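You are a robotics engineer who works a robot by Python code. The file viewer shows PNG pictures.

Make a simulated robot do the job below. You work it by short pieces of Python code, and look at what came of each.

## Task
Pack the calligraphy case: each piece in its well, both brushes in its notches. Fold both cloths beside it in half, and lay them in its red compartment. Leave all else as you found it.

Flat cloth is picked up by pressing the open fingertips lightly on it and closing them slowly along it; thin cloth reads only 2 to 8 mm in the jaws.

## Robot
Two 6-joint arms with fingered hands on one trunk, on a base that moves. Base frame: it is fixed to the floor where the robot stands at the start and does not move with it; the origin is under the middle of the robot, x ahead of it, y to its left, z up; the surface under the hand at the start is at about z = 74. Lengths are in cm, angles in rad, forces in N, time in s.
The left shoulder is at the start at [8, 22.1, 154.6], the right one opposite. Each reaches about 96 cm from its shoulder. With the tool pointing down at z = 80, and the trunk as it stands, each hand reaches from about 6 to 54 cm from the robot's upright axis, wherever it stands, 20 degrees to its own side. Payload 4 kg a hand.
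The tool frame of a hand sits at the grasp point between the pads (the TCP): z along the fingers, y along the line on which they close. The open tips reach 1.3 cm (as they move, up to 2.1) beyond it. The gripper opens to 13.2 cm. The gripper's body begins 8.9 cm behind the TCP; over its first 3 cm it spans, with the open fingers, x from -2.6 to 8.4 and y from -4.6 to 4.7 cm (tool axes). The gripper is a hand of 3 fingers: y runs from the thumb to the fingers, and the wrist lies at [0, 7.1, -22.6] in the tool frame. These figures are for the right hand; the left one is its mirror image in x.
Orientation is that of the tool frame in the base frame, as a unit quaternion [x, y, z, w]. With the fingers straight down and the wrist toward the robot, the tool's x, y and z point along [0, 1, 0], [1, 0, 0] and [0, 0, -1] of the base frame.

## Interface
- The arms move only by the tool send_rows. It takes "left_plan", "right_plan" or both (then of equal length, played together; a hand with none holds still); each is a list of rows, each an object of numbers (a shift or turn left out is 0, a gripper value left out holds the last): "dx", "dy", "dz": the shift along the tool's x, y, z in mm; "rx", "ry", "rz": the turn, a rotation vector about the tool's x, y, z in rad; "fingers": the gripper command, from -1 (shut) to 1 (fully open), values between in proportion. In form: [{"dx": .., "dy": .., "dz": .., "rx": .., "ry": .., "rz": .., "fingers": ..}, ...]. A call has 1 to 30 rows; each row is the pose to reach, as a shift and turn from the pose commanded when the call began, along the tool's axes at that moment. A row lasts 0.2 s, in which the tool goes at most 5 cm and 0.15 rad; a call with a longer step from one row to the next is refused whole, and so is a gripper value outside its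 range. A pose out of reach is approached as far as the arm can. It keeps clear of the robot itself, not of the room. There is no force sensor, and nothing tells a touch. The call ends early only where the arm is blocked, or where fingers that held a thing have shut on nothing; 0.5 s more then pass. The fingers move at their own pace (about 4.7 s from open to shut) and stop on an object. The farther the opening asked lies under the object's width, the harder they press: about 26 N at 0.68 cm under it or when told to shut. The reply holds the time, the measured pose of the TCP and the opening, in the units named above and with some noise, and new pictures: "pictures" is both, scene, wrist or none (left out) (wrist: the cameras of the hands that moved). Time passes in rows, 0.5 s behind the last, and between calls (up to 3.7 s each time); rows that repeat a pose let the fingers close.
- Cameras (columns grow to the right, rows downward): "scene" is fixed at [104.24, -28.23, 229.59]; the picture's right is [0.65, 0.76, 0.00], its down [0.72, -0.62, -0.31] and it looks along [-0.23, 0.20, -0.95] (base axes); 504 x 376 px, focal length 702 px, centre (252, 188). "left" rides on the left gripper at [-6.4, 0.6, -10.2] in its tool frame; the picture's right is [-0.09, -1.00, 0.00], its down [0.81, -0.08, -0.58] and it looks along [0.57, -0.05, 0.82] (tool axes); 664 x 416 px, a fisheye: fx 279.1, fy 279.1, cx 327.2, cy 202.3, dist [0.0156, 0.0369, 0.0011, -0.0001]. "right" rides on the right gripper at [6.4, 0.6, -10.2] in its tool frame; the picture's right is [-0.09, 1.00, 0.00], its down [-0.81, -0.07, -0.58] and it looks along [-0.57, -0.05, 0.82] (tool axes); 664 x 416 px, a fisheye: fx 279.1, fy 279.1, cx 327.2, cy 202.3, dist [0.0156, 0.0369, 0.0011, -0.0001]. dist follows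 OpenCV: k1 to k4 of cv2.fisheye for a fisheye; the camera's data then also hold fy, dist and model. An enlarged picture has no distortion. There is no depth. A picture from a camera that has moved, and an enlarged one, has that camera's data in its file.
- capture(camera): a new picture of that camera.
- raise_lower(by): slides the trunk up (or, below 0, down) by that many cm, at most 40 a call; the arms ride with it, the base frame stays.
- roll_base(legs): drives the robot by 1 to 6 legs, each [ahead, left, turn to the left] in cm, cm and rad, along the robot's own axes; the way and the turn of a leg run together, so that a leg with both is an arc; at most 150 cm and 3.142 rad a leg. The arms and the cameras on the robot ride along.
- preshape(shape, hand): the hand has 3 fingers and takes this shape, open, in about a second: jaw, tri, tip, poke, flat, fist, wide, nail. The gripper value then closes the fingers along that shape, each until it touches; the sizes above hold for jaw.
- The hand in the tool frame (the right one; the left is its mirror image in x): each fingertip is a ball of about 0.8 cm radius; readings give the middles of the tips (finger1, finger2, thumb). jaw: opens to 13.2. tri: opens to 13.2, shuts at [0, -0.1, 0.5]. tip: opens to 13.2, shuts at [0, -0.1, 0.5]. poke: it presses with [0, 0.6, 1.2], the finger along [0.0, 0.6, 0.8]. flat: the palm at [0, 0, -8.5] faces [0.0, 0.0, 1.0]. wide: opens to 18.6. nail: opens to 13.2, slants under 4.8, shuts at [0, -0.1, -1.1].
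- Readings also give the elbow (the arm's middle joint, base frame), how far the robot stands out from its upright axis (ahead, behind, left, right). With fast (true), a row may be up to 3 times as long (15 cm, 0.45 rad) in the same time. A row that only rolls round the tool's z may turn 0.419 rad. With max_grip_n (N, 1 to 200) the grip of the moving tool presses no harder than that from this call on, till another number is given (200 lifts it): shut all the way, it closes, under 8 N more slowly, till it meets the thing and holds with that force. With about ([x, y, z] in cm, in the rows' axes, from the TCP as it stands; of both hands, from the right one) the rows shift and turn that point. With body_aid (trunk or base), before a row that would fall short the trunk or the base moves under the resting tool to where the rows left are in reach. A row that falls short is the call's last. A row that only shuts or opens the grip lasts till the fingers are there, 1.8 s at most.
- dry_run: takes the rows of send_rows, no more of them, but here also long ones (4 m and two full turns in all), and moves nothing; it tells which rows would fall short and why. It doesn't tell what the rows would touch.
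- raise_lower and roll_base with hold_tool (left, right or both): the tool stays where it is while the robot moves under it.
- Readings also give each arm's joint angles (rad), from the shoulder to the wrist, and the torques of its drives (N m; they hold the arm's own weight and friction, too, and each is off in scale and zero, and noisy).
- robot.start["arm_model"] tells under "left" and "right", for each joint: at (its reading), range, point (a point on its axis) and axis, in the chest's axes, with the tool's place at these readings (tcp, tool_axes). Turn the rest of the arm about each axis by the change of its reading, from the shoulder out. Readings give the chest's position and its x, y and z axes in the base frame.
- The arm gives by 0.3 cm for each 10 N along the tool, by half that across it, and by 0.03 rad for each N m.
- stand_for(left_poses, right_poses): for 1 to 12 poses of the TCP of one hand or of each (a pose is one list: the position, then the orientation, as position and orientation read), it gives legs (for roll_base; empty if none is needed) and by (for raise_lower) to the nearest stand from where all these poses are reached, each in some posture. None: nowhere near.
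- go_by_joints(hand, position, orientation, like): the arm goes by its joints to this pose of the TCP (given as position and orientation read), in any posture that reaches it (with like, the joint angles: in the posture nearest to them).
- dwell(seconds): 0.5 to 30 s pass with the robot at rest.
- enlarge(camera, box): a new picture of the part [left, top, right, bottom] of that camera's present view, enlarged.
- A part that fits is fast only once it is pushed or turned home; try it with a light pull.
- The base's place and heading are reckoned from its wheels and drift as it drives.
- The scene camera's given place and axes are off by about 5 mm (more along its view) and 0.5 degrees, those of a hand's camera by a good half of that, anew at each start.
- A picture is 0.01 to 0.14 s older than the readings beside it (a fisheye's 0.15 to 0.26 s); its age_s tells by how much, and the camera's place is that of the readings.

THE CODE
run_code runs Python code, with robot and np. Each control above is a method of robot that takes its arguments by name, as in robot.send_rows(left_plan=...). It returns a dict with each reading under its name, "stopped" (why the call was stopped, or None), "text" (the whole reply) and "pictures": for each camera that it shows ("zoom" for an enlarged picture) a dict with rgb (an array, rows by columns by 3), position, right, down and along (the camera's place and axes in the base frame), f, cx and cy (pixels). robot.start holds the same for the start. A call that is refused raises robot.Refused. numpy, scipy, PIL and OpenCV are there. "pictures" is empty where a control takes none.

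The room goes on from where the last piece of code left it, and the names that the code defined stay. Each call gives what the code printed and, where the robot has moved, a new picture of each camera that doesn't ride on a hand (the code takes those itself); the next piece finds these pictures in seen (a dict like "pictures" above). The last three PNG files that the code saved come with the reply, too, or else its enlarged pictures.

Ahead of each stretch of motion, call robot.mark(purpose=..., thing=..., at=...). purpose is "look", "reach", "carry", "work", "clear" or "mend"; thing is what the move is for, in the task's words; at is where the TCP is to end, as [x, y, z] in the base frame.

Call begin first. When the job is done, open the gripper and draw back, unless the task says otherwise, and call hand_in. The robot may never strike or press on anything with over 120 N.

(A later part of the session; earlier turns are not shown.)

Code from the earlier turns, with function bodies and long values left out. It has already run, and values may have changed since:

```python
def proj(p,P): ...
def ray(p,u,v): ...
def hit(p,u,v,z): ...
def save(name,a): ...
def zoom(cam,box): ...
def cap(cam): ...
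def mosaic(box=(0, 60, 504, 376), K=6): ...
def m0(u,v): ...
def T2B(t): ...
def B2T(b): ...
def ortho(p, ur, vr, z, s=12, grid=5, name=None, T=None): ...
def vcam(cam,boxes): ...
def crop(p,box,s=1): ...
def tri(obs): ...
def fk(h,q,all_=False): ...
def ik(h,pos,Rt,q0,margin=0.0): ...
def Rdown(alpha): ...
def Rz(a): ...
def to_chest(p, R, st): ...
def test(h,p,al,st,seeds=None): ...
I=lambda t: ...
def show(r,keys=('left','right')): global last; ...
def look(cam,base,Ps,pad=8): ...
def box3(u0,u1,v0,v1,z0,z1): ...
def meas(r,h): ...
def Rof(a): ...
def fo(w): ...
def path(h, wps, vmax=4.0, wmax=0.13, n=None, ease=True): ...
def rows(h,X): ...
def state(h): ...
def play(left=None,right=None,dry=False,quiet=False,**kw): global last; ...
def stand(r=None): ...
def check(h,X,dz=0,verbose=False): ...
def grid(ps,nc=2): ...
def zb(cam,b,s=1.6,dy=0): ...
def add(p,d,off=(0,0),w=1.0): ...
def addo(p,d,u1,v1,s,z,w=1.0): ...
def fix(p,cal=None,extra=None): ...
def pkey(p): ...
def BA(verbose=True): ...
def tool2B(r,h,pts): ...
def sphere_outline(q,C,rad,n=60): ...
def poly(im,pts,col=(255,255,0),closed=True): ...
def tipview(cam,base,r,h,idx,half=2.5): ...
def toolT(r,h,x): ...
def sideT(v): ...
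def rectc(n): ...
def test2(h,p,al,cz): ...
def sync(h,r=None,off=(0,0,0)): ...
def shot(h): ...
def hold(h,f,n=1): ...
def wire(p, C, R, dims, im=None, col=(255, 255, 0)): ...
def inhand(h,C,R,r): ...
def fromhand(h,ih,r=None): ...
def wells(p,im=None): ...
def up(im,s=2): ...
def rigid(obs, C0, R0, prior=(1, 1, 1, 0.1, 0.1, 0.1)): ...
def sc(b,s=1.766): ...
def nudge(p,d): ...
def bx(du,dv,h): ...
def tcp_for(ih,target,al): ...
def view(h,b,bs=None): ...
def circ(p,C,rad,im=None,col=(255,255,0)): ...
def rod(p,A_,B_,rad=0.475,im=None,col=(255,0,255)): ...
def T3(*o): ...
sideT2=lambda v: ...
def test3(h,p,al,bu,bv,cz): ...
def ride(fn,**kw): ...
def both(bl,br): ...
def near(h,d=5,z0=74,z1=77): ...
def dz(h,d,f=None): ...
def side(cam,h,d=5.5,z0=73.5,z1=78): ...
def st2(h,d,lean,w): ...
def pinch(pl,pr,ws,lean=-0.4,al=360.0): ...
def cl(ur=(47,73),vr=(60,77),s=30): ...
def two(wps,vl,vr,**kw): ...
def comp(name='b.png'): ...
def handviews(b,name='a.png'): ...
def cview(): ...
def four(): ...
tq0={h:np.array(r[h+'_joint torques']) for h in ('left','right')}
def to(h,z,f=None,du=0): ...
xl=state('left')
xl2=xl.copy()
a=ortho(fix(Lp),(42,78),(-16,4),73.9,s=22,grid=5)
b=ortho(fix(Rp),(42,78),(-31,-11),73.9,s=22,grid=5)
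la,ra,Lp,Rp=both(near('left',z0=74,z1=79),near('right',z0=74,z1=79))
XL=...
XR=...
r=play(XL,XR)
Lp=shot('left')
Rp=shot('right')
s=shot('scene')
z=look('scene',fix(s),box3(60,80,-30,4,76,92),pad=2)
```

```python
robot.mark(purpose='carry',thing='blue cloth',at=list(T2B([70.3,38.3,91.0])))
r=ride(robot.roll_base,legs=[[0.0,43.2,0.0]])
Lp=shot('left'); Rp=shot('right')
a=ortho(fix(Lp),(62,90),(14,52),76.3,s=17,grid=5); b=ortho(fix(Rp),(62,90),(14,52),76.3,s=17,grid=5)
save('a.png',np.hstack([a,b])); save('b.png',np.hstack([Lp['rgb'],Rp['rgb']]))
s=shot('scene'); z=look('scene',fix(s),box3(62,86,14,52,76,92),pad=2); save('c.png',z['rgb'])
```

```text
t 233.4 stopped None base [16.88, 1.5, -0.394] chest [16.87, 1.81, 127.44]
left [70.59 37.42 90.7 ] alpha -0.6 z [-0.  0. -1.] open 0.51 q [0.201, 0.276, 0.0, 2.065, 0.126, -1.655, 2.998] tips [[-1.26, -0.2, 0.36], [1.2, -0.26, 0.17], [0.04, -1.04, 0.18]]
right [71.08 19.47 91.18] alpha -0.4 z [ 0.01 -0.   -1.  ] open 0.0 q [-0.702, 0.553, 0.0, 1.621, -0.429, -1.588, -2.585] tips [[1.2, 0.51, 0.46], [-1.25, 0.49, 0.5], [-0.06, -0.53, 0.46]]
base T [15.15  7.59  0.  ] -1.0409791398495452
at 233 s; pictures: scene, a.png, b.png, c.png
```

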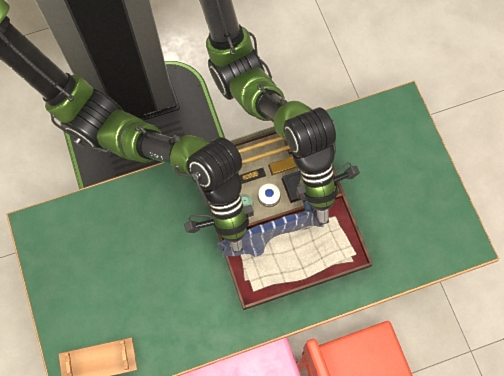

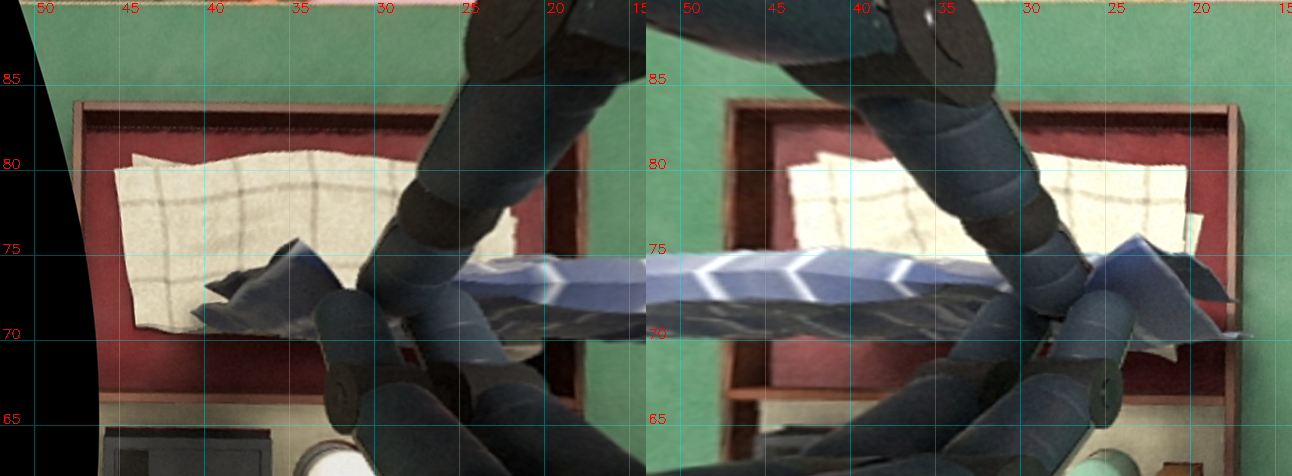

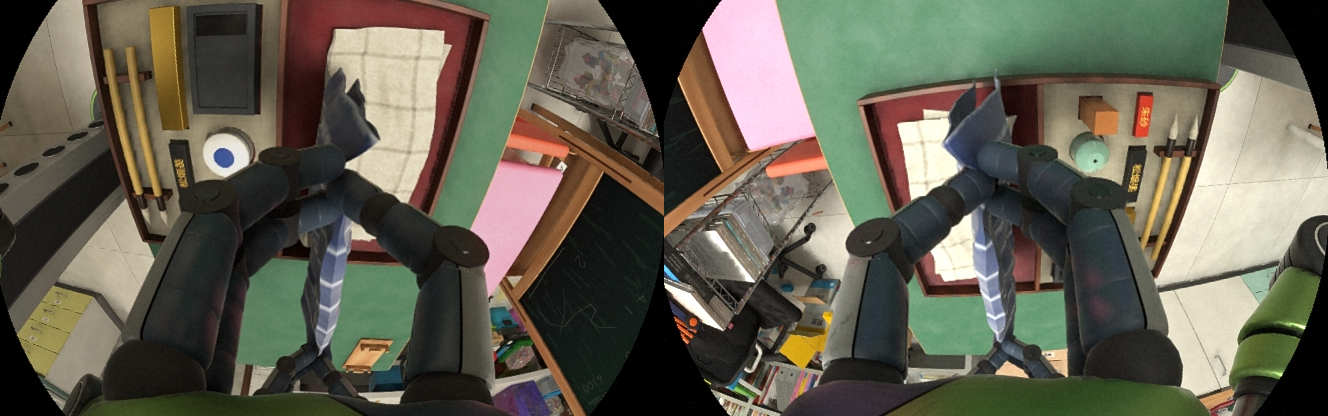

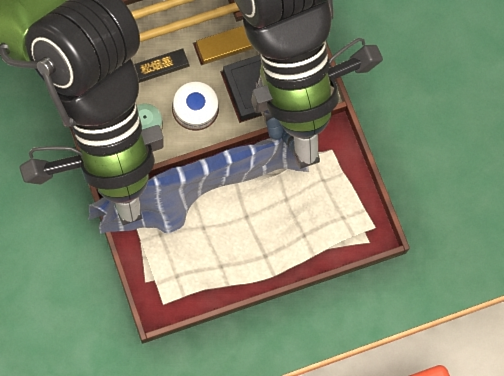

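```python
zl=look('left',fix(Lp),box3(67,76,37,43,78,88),pad=2); zr=look('right',fix(Rp),box3(67,76,14,20,78,88),pad=2)
s=shot('scene'); zs1=look('scene',fix(s),box3(67,76,37,43,78,90),pad=2); zs2=look('scene',fix(s),box3(67,76,14,20,78,90),pad=2)
save('a.png',grid([zl,zr,zs1,zs2])); print([z['rgb'].shape for z in (zl,zr,zs1,zs2)])
```

```text
[(664, 664, 3), (664, 664, 3), (376, 504, 3), (376, 504, 3)]
at 233 s; pictures: a.png
```

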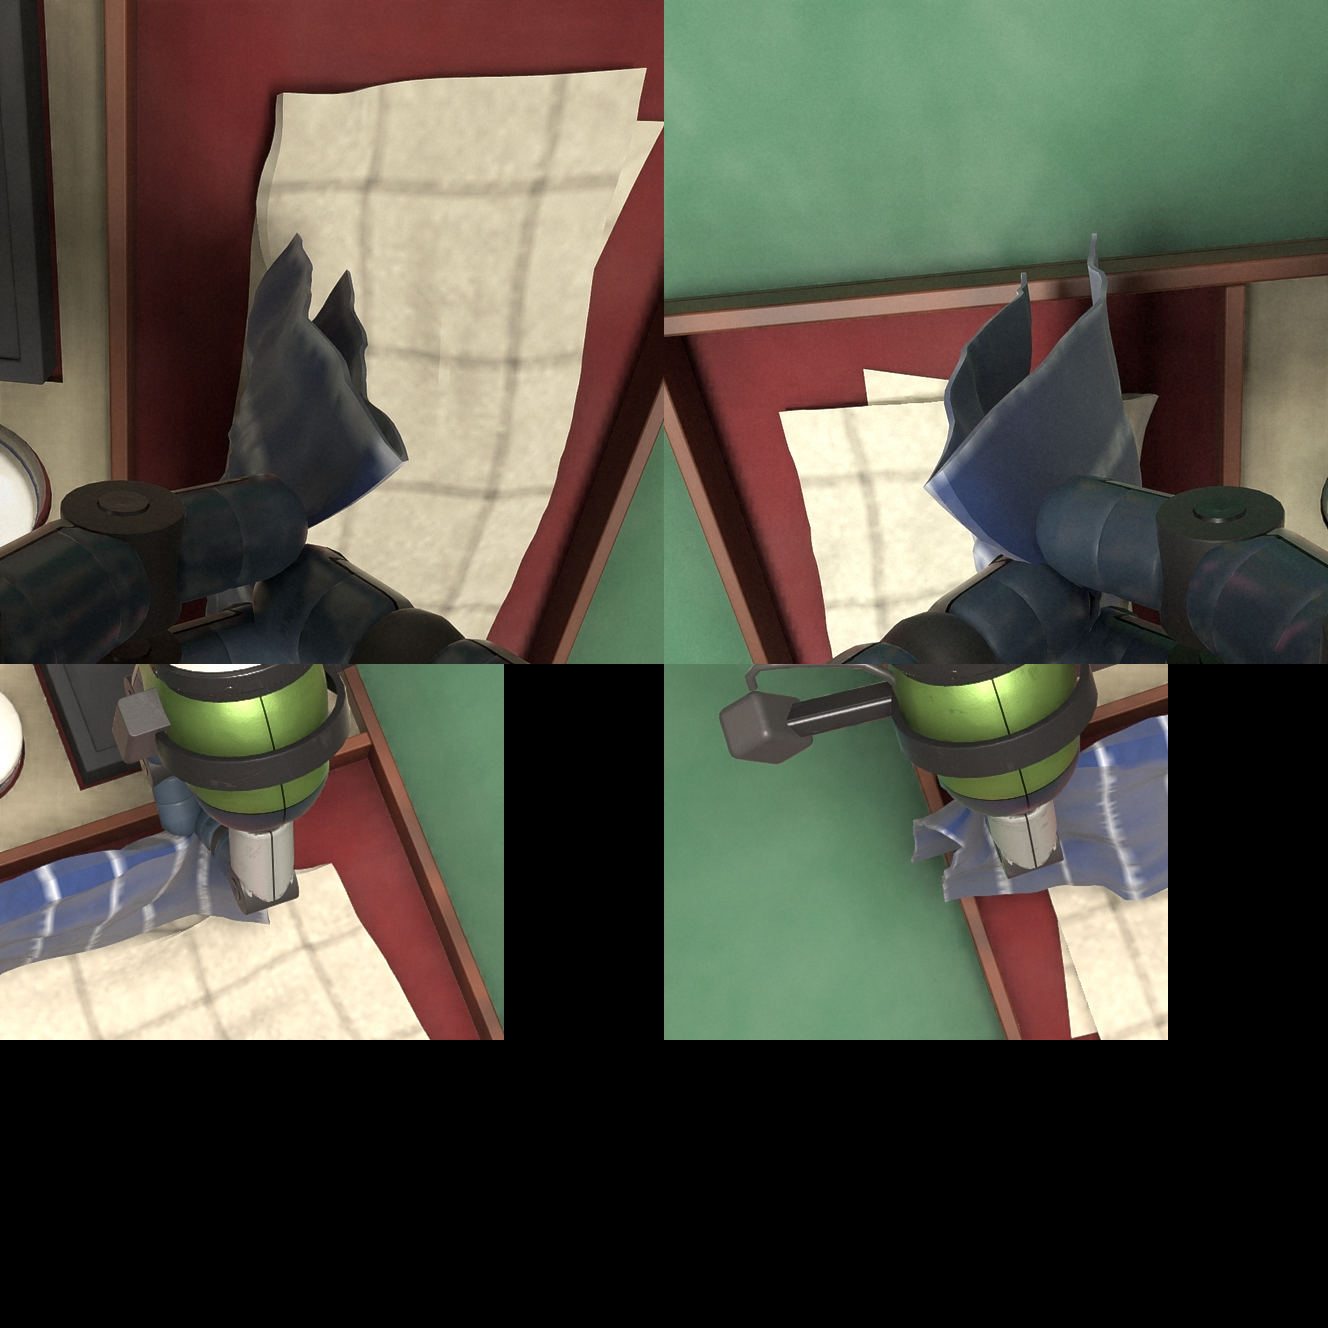

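```python
print('R near',T3((zr,430,235),(zs2,248,197)))
print('R far',T3((zr,359,274),(zs2,280,235)))
print('L far',T3((zl,347,271),(zs1,269,258)))
print(state('left'),state('right'))
```

```text
R near (array([70.08, 16.49, 77.89]), array([0.32, 0.32]))
R far (array([71.97, 17.16, 78.28]), array([0.33, 0.33]))
L far (array([72.98, 40.58, 79.49]), array([0.13, 0.13]))
[ 70.68  37.39  90.95 359.43   0.     0.    -1.  ] [ 71.21  19.4   91.09 359.43   0.     0.    -1.  ]
at 233 s; pictures: none, as the robot has not moved
```

```python
def two2(wps,**kw):
    fl=lambda w:((w[0]-0.6,w[3]+9,w[1]-0.15),(360,w[2],0))+tuple(w[4:])
    fr=lambda w:((w[0],w[3]-9,w[1]+0.1),(360,w[2],0))+tuple(w[4:])
    XL=path('left',[fl(w) for w in wps],**kw); XR=path('right',[fr(w) for w in wps],n=len(XL),**kw)
    if len(XR)>len(XL): XL=path('left',[fl(w) for w in wps],n=len(XR),**kw)
    check('left',XL); check('right',XR); return XL,XR
W=[(78,91.0,4,31.8),(85,90.6,11,32.5),(88.3,88.8,14,32.5),(88.3,86.7,14,32.5,None,1.3),(86,85.7,13,32.5,None,1.5),(82.5,84.8,12,32.5,None,1.5),(79,83.1,11,32.5,None,1.5),(76.5,81.5,10,32.5,None,1.5)]
XL,XR=two2(W,vmax=1.9)
r=play(XL,XR,dry=True)
print([j['range'] for j in robot.start['arm_model']['left']['joints']] if 'joints' in robot.start['arm_model']['left'] else robot.start['arm_model']['left'])
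```

```text
left n 24 worst 0.0 min [ 0.21  0.2   0.    1.51  0.13 -1.64  2.87] max [ 0.28  0.51  0.    2.03  0.22 -1.07  2.99]
right n 24 worst 0.0 min [-0.73  0.57  0.    0.83 -0.61 -1.57 -2.58] max [-0.63  0.88  0.    1.57 -0.42 -0.96 -2.36]
24 every row is in reach
left fingertips at the last pose, as now bent (base frame): [[86.4, 11.8, 80.8], [85.5, 9.5, 81.0], [86.7, 10.4, 81.2]]
right fingertips at the last pose, as now bent (base frame): [[78.9, -7.1, 81.2], [79.8, -4.9, 81.2], [80.3, -6.4, 81.5]]
{'at': [0.02915, 0.44349, 0.0, 0.7772, -0.02007, -1.91655, -0.02932], 'range': [[-1.8675, 1.8675], [-1.15192, 2.16421], [0.0, 0.0], [0.03491, 2.56563], [-2.86234, 2.86234], [-2.00713, 2.00713], [-3.00197, 3.00197]], 'point': [[7.51, 22.07, 10.4], [7.54, 22.07, 0.04], [12.39, 22.21, -10.11], [27.14, 22.64, -32.15], [36.14, 22.9, -39.44], [58.0, 23.54, -47.35], [53.53, 23.54, -52.74]], 'axis': [[-0.003, -0.0001, 1.0], [0.0292, -0.9996, 0.0], [0.0, 0.0, 0.0], [0.0292, -0.9996, 0.0], [-0.9399, -0.0274, 0.3402], [0.0223, -0.9996, -0.0189], [0.6389, -0.0003, 0.7693]], 'slides': [False, False, False, False, False, False, False], 'tcp': [51.04, 23.55, -69.95], 'tool_axes': [[0.0002, 1.0, 0.0001], [1.0, -0.0002, 0.005], [0.005, 0.0001, -1.0]]}
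at 233 s; pictures: scene
```

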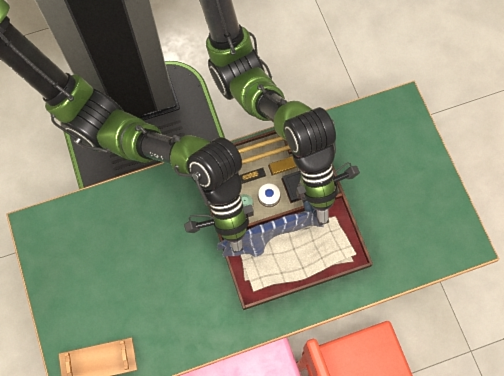

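```python
robot.mark(purpose='carry',thing='blue cloth',at=list(T2B([70.0,41.5,77.9])))
r=play(XL,XR)
Lp=shot('left'); Rp=shot('right')
zl=look('left',fix(Lp),box3(72,89,36,48,74,81),pad=2); zr=look('right',fix(Rp),box3(72,89,17,29,74,81),pad=2)
s=shot('scene'); zs=look('scene',fix(s),box3(66,89,16,49,75,78),pad=2)
save('a.png',grid([zl,zr])); save('b.png',ortho(fix(zs),(64,90),(14,51),76.3,s=28,grid=5))
```

```text
t 238.7 stopped None base [16.88, 1.5, -0.394] chest [16.84, 1.77, 127.44]
left [75.77 41.47 81.1 ] alpha -0.2 z [ 0.17 -0.   -0.99] open 0.51 q [0.288, 0.19, 0.0, 1.817, 0.232, -1.166, 2.868] tips [[-1.26, -0.2, 0.36], [1.2, -0.26, 0.17], [0.04, -1.04, 0.18]]
right [76.41 23.52 81.7 ] alpha -0.0 z [ 0.18  0.   -0.98] open 0.0 q [-0.74, 0.555, 0.0, 1.276, -0.593, -1.161, -2.368] tips [[1.2, 0.51, 0.46], [-1.25, 0.49, 0.5], [-0.06, -0.53, 0.46]]
   err left [-0.13 -0.03 -0.25] [-0.04  0.33 -0.23]
   err right [-0.09  0.02  0.1 ] [ 0.03 -0.57  0.  ]
at 239 s; pictures: scene, a.png, b.png
```

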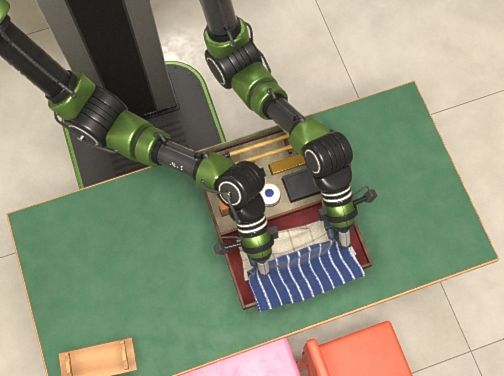

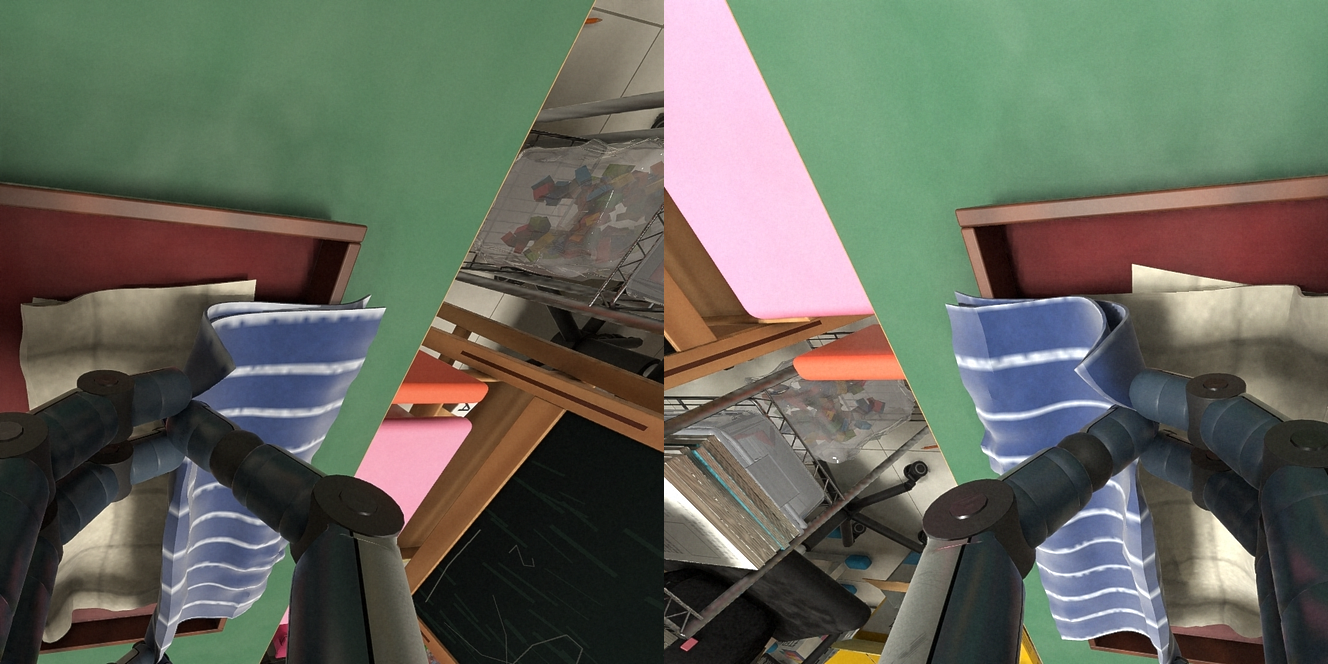

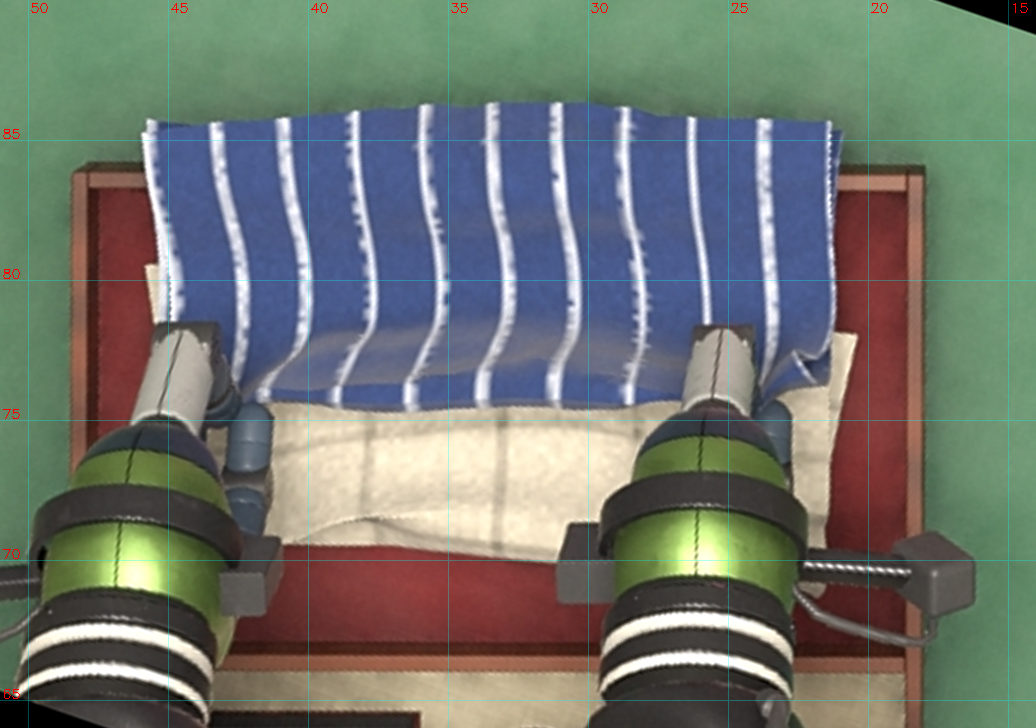

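```python
XL,XR=two2([(73.6,81.2,10,32.3),(71.4,80.2,10,32.2),(69.8,78.6,10,32.2)],vmax=1.1)
r=play(XL,XR)
def views(u0=66,u1=85):
    global Lp,Rp,zl,zr,zs
    Lp=shot('left'); Rp=shot('right')
    zl=look('left',fix(Lp),box3(u0,u1,36,47,74.5,78),pad=0); zr=look('right',fix(Rp),box3(u0,u1,18,29,74.5,78),pad=0)
    s=shot('scene'); zs=look('scene',fix(s),box3(65,86,16,49,75,78),pad=2)
    save('a.png',grid([zl,zr,look('right',fix(Rp),box3(64,80,38,42,74,80),pad=0),look('left',fix(Lp),box3(64,80,22,26,74,80),pad=0)])); save('b.png',ortho(fix(zs),(63,87),(14,51),76.0,s=28,grid=5))
views()
```

```text
left n 9 worst 0.0 min [ 0.29  0.01  0.    1.82  0.23 -1.18  2.82] max [ 0.33  0.19  0.    1.95  0.26 -1.13  2.87]
right n 9 worst 0.0 min [-0.81  0.41  0.    1.26 -0.63 -1.22 -2.37] max [-0.74  0.56  0.    1.42 -0.58 -1.16 -2.31]
t 240.9 stopped None base [16.89, 1.5, -0.394] chest [16.77, 1.78, 127.44]
left [69.07 41.21 78.23] alpha -0.2 z [ 0.17 -0.   -0.99] open 0.51 q [0.33, 0.002, 0.0, 1.958, 0.271, -1.131, 2.813] tips [[-1.26, -0.2, 0.36], [1.2, -0.26, 0.17], [0.04, -1.04, 0.18]]
right [69.8  23.25 78.81] alpha 0.1 z [ 0.18  0.   -0.98] open 0.0 q [-0.819, 0.401, 0.0, 1.438, -0.637, -1.211, -2.304] tips [[1.2, 0.51, 0.46], [-1.25, 0.49, 0.5], [-0.06, -0.53, 0.46]]
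   err left [-0.13  0.01 -0.22] [-0.04  0.33 -0.23]
   err right [-0.    0.05  0.11] [ 0.02 -0.56  0.1 ]
at 241 s; pictures: scene, a.png, b.png
```

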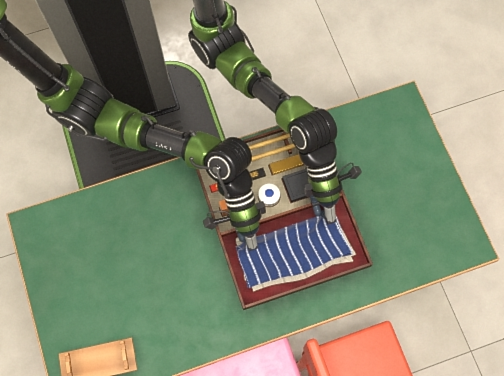

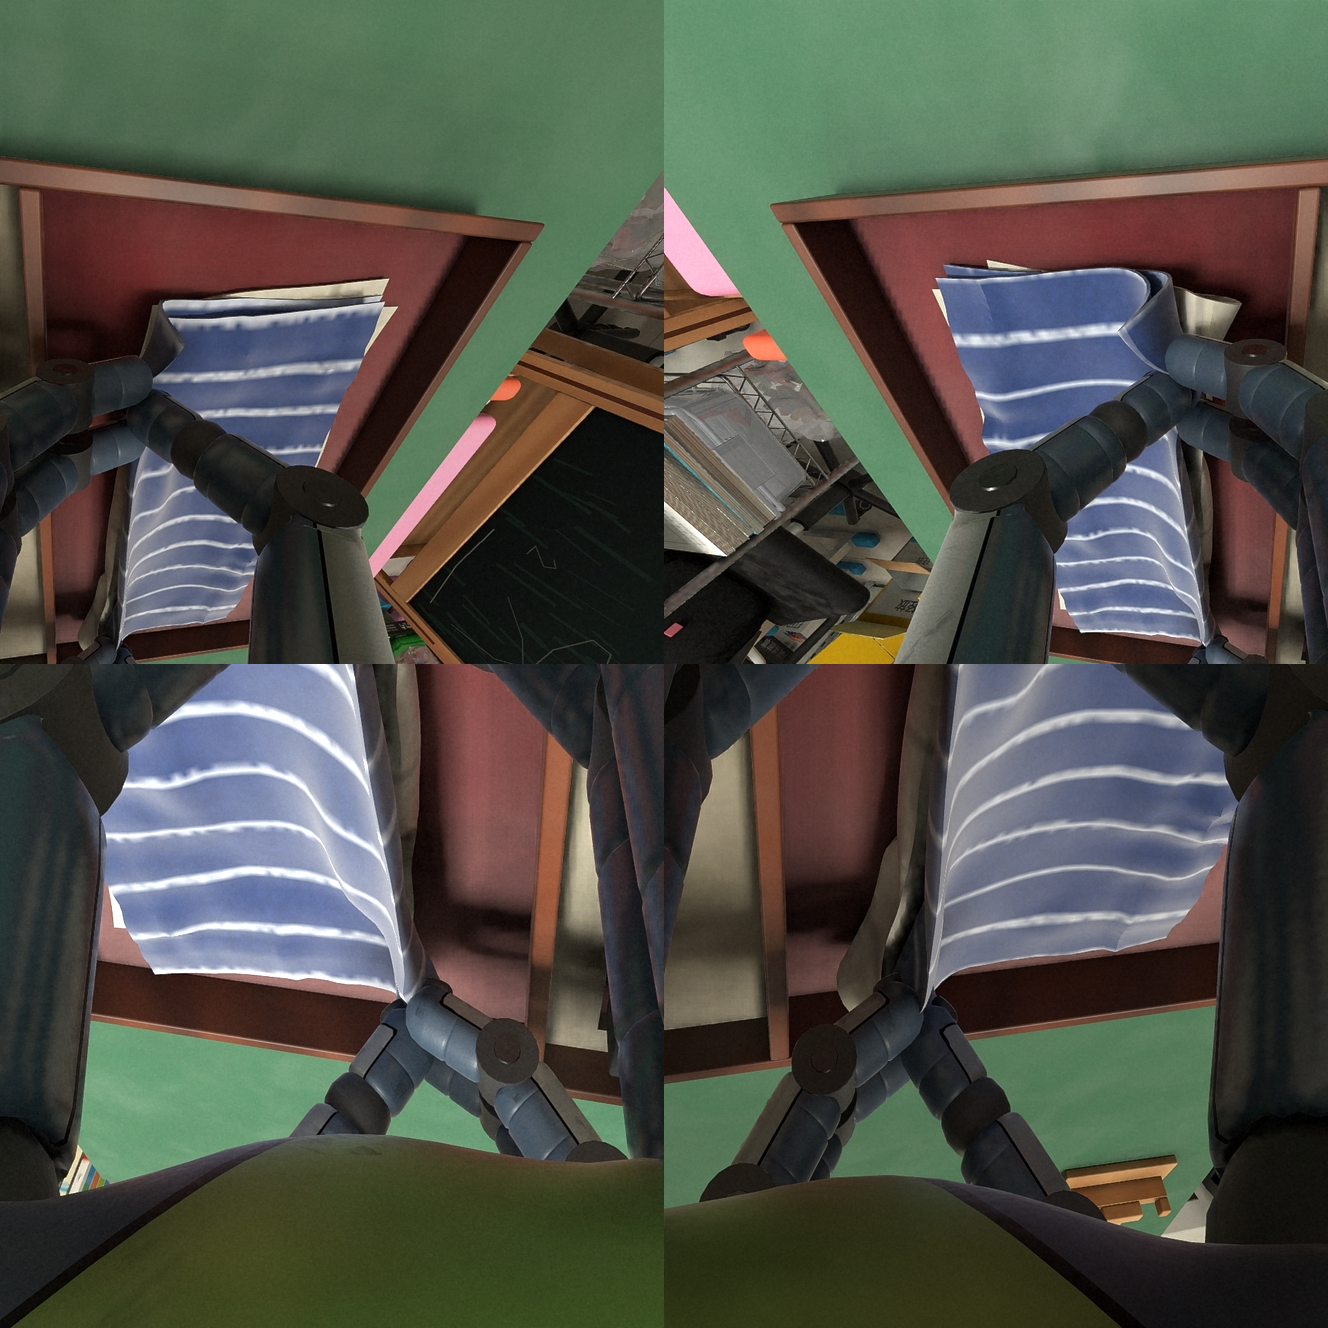

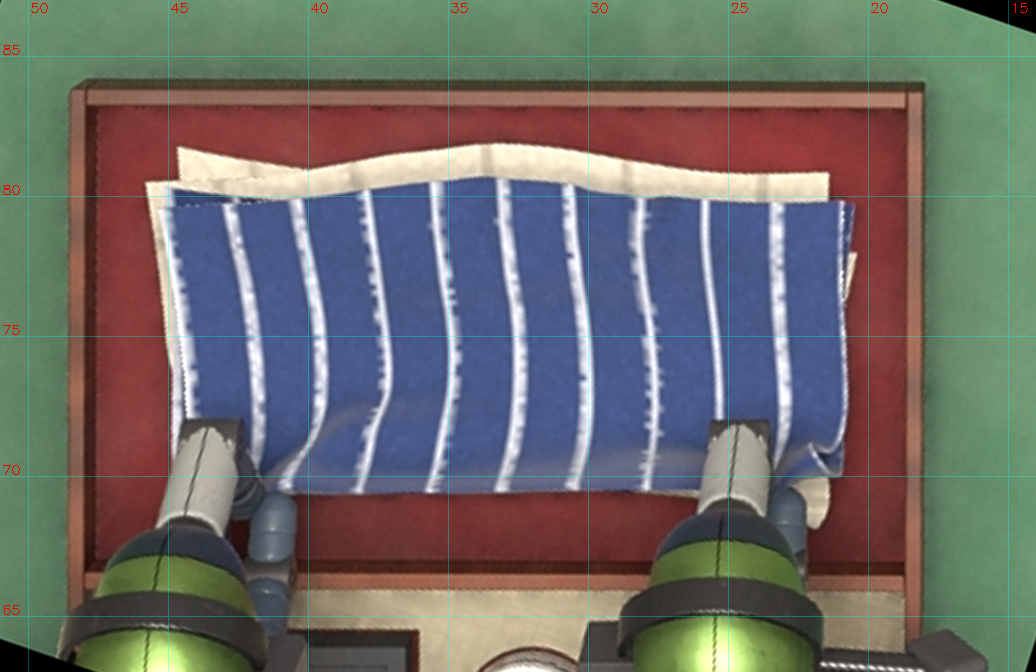

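```python
robot.mark(purpose='carry',thing='blue cloth',at=list(T2B([68.2,41.2,77.6])))
XL=path('left',[((68.25,41.2,77.75),(360,14,0),-1)],vmax=0.7,n=3); XR=path('right',[((68.7,23.2,77.7),(360,14,0),-1)],vmax=0.7,n=len(XL))
r=play(XL,XR)
views()
```

```text
t 242.2 stopped None base [16.89, 1.5, -0.394] chest [16.76, 1.78, 127.44]
left [68.06 41.19 77.55] alpha 0.0 z [ 0.24  0.   -0.97] open 0.51 q [0.349, -0.07, 0.0, 1.99, 0.312, -1.03, 2.772] tips [[-1.26, -0.2, 0.36], [1.2, -0.26, 0.17], [0.04, -1.04, 0.18]]
right [68.65 23.17 77.78] alpha -0.0 z [ 0.25  0.   -0.97] open 0.0 q [-0.855, 0.344, 0.0, 1.47, -0.721, -1.168, -2.236] tips [[1.2, 0.51, 0.46], [-1.25, 0.49, 0.5], [-0.06, -0.53, 0.46]]
   err left [-0.19 -0.01 -0.2 ] [0.12 0.3  0.05]
   err right [-0.05 -0.03  0.08] [ 0.05 -0.63  0.01]
at 242 s; pictures: scene, a.png, b.png
```

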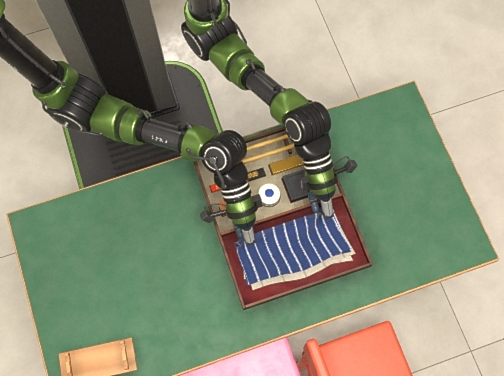

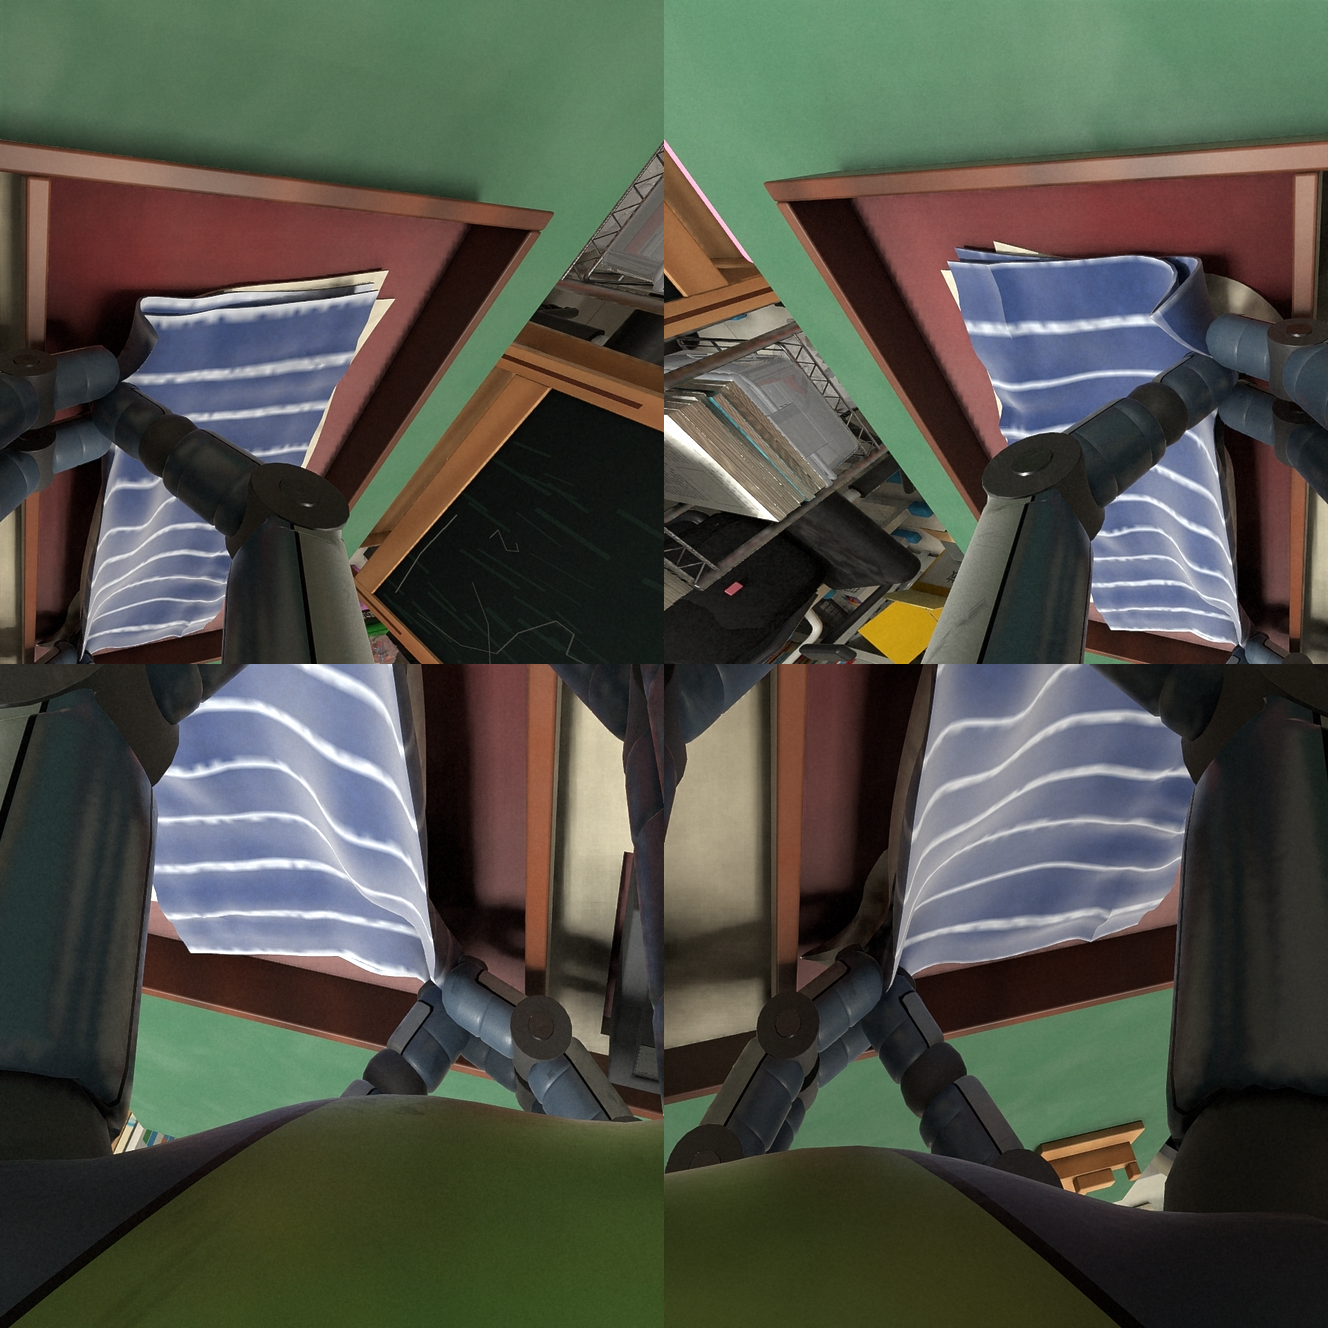

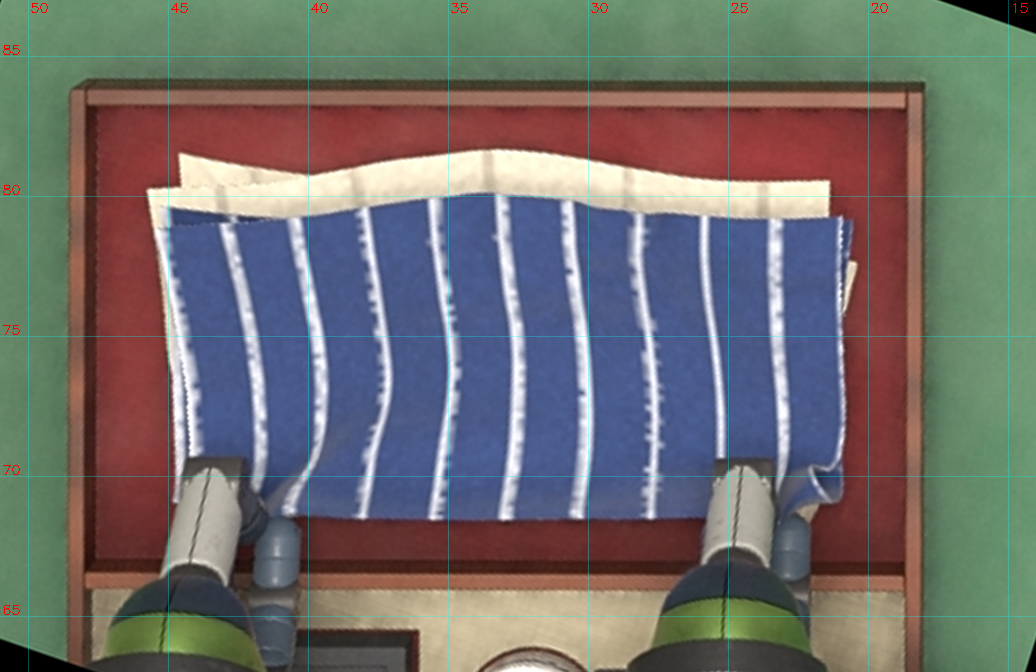

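```python
robot.mark(purpose='clear',thing='blue cloth',at=list(T2B([67.6,41.2,84.0])))
def rel(h):
    x=state(h); out=[]
    for du,dzz,ln,w in [(0,0.15,11,1.6),(0,0.4,7,2.2),(0,0.75,3,2.6),(-0.1,1.2,0,2.8),(-0.2,2.2,0,3.0),(-0.3,3.8,0,3.4),(-0.4,5.3,0,3.8),(-0.5,6.2,0,4.0)]:
        y=x.copy(); y[0]+=du; y[2]+=dzz; y[4]=ln; y[6]=fo(w); out.append(y)
    return out
r=play(rel('left'),rel('right'))
views()
```

```text
t 244.3 stopped None base [16.88, 1.5, -0.394] chest [16.8, 1.77, 127.44]
left [67.61 41.11 83.77] alpha 0.0 z [-0.  0. -1.] open 3.98 q [0.307, 0.127, 0.0, 2.03, 0.187, -1.485, 2.896] tips [[-1.22, 2.74, 0.45], [1.15, 2.76, 0.46], [0.01, -2.91, 0.35]]
right [68.07 23.16 83.93] alpha 0.2 z [ 0.01  0.   -1.  ] open 3.94 q [-0.791, 0.482, 0.0, 1.511, -0.475, -1.456, -2.443] tips [[1.24, 2.83, 0.53], [-1.15, 2.76, 0.55], [0.01, -2.95, 0.39]]
   err left [-0.14 -0.09 -0.18] [0.03 0.25 0.03]
   err right [-0.13 -0.04  0.03] [ 0.12 -0.64  0.18]
at 244 s; pictures: scene, a.png, b.png
```

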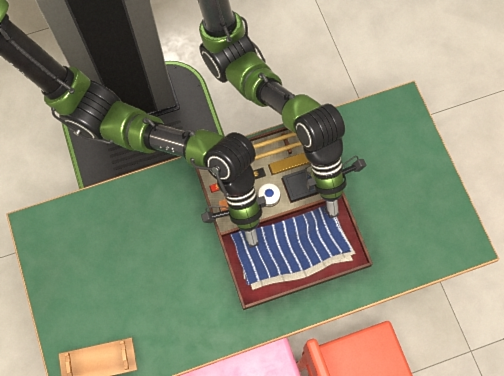

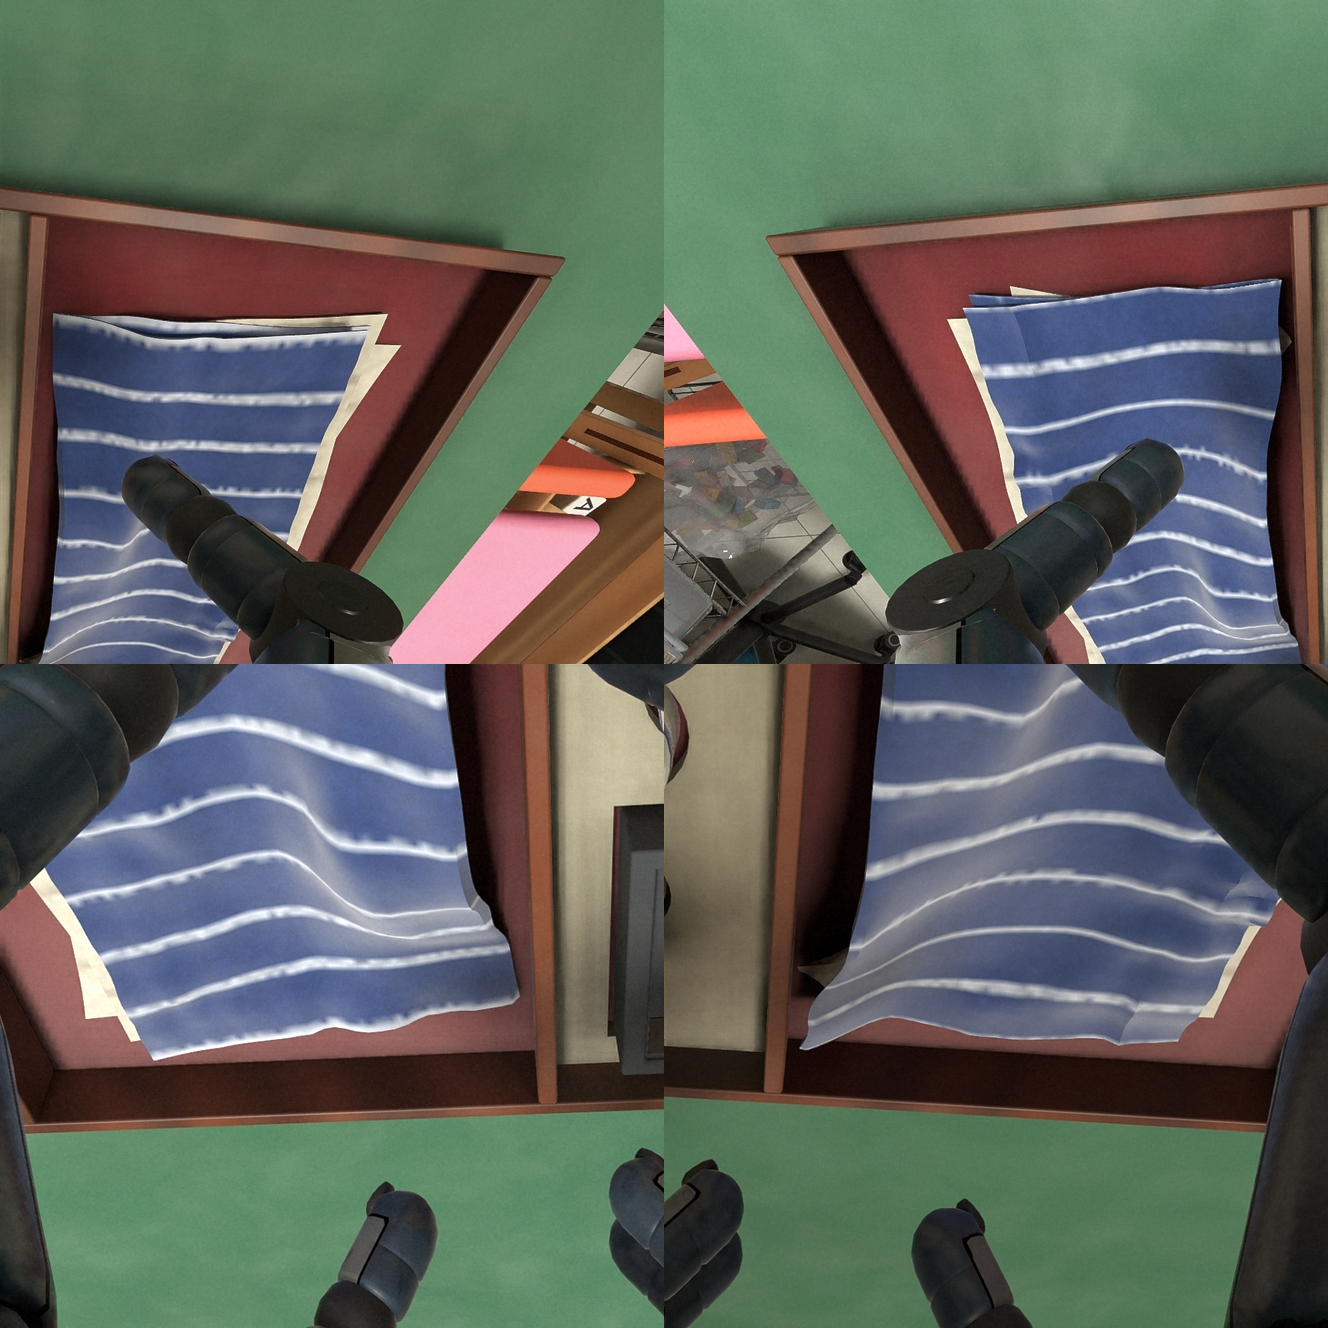

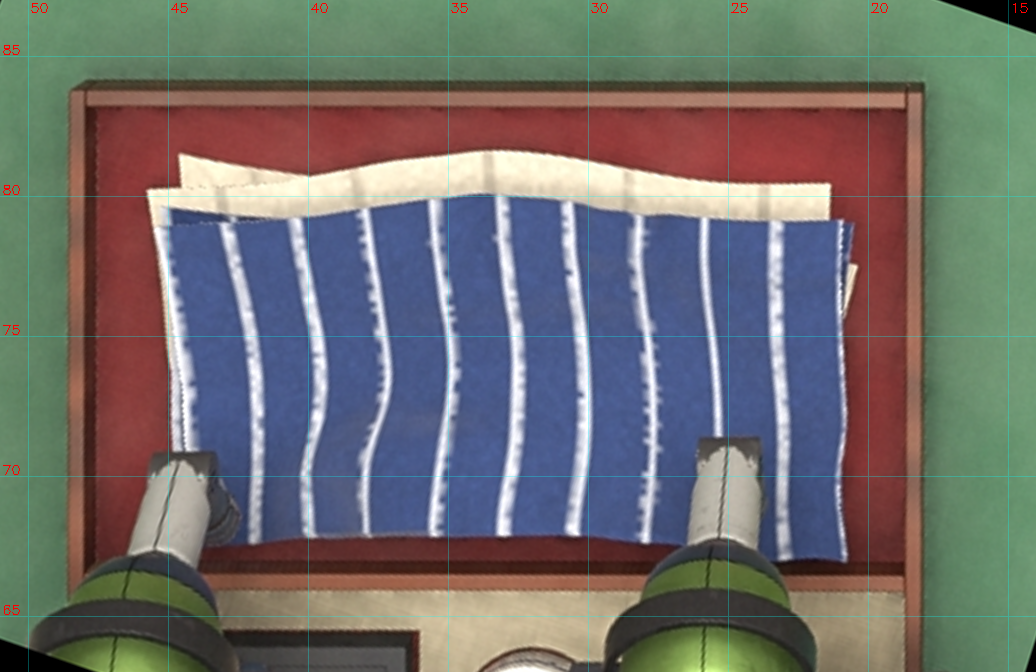

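```python
z3=look('right',fix(Rp),box3(64,80,38,42,74,80),pad=0); z4=look('left',fix(Lp),box3(64,80,22,26,74,80),pad=0)
print('blue fold right end',T3((zr,616,280),(z4,137,385)))
print('blue fold left end',T3((zl,54,315),(z3,519,333)))
print('blue upper corner left',T3((zl,370,331),(z3,154,396)))
print('blue upper corner right',T3((zr,300,308),(z4,515,378)))
print('cream upper corner left',T3((zl,387,314),(z3,133,378)))
print('cream lower corner left',T3((zl,401,345),(z3,85,355)))
print('cream upper corner right',T3((zr,283,319),(z4,550,354)))
print('cream fold right',T3((zr,628,342),(z4,133,304)))
za=look('left',fix(Lp),box3(66,76,34,44,75,78),pad=0); zb=look('right',fix(Rp),box3(66,76,34,44,75,78),pad=0)
save('a.png',grid([za,zb]))
```

```text
blue fold right end (array([67.09, 19.95, 76.56]), array([0.03, 0.03]))
blue fold left end (array([67.32, 43.77, 74.84]), array([0.01, 0.01]))
blue upper corner left (array([79.16, 44.54, 76.  ]), array([0.13, 0.13]))
blue upper corner right (array([78.96, 20.07, 75.6 ]), array([0.11, 0.11]))
cream upper corner left (array([80.23, 45.03, 74.97]), array([0.11, 0.11]))
cream lower corner left (array([81.55, 43.91, 74.78]), array([0.09, 0.09]))
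cream upper corner right (array([80.16, 20.52, 74.98]), array([0.08, 0.08]))
cream fold right (array([66.78, 22.42, 75.47]), array([0.02, 0.02]))
at 244 s; pictures: a.png
```

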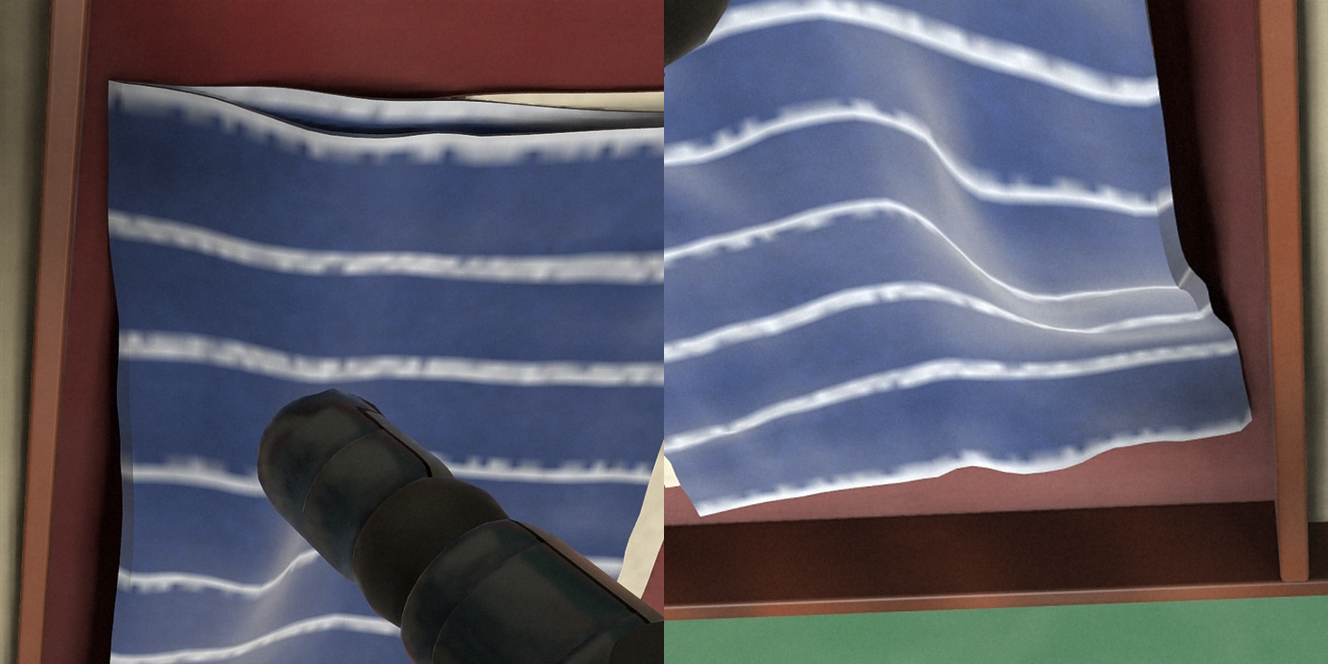

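```python
robot.mark(purpose='clear',thing='calligraphy case',at=list(T2B([48.0,44.0,102.0])))
XL=path('left',[((65.0,41.5,90.0),(360,0,0),0.2),((57.0,42.5,98.0),(360,2,0),0.9),((48.0,44.0,102.0),(360,6,0),1.0)],vmax=2.6)
XR=path('right',[((65.5,22.0,90.0),(360,0,0),0.2),((58.0,18.5,98.0),(360,2,0),0.9),((50.0,14.0,102.0),(360,6,0),1.0)],vmax=2.6,n=len(XL))
if len(XR)>len(XL): XL=path('left',[((65.0,41.5,90.0),(360,0,0),0.2),((57.0,42.5,98.0),(360,2,0),0.9),((48.0,44.0,102.0),(360,6,0),1.0)],vmax=2.6,n=len(XR))
check('left',XL); check('right',XR)
d=play(XL,XR,dry=True)
```

```text
left n 13 worst 5.63 min [ 0.31  0.14  0.    2.04  0.19 -2.01  2.9 ] max [ 0.85  0.19  0.    2.57  0.79 -1.51  2.93]
right n 13 worst 1.31 min [-1.03  0.32  0.    1.51 -0.77 -2.01 -2.73] max [-0.78  0.5   0.    2.39 -0.47 -1.48 -2.45]
13 left hand would fall short: row 9, 10, 11, 12, 13 (row 9: joint 3, 5 at its end (1 is at the shoulder); short by 1.0 cm and 0.0 rad; the last pose is in reach with the trunk moved by 15.0 cm; with body_aid the robot looks for a place from which the rows are in reach)
right hand would fall short: row 11, 12, 13 (row 11: joint 5 at its end (1 is at the shoulder); short by 1.5 cm and 0.0 rad; the last pose is in reach with the trunk moved by 5.0 cm; with body_aid the robot looks for a place from which the rows are in reach)
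left fingertips at the last pose, as now bent (base frame): [[58.6, 25.4, 101.1], [57.7, 23.2, 101.1], [63.4, 22.2, 101.8]]
right fingertips at the last pose, as now bent (base frame): [[48.4, -5.4, 101.1], [49.3, -3.2, 101.1], [54.1, -6.4, 101.8]]
at 244 s; pictures: scene
```

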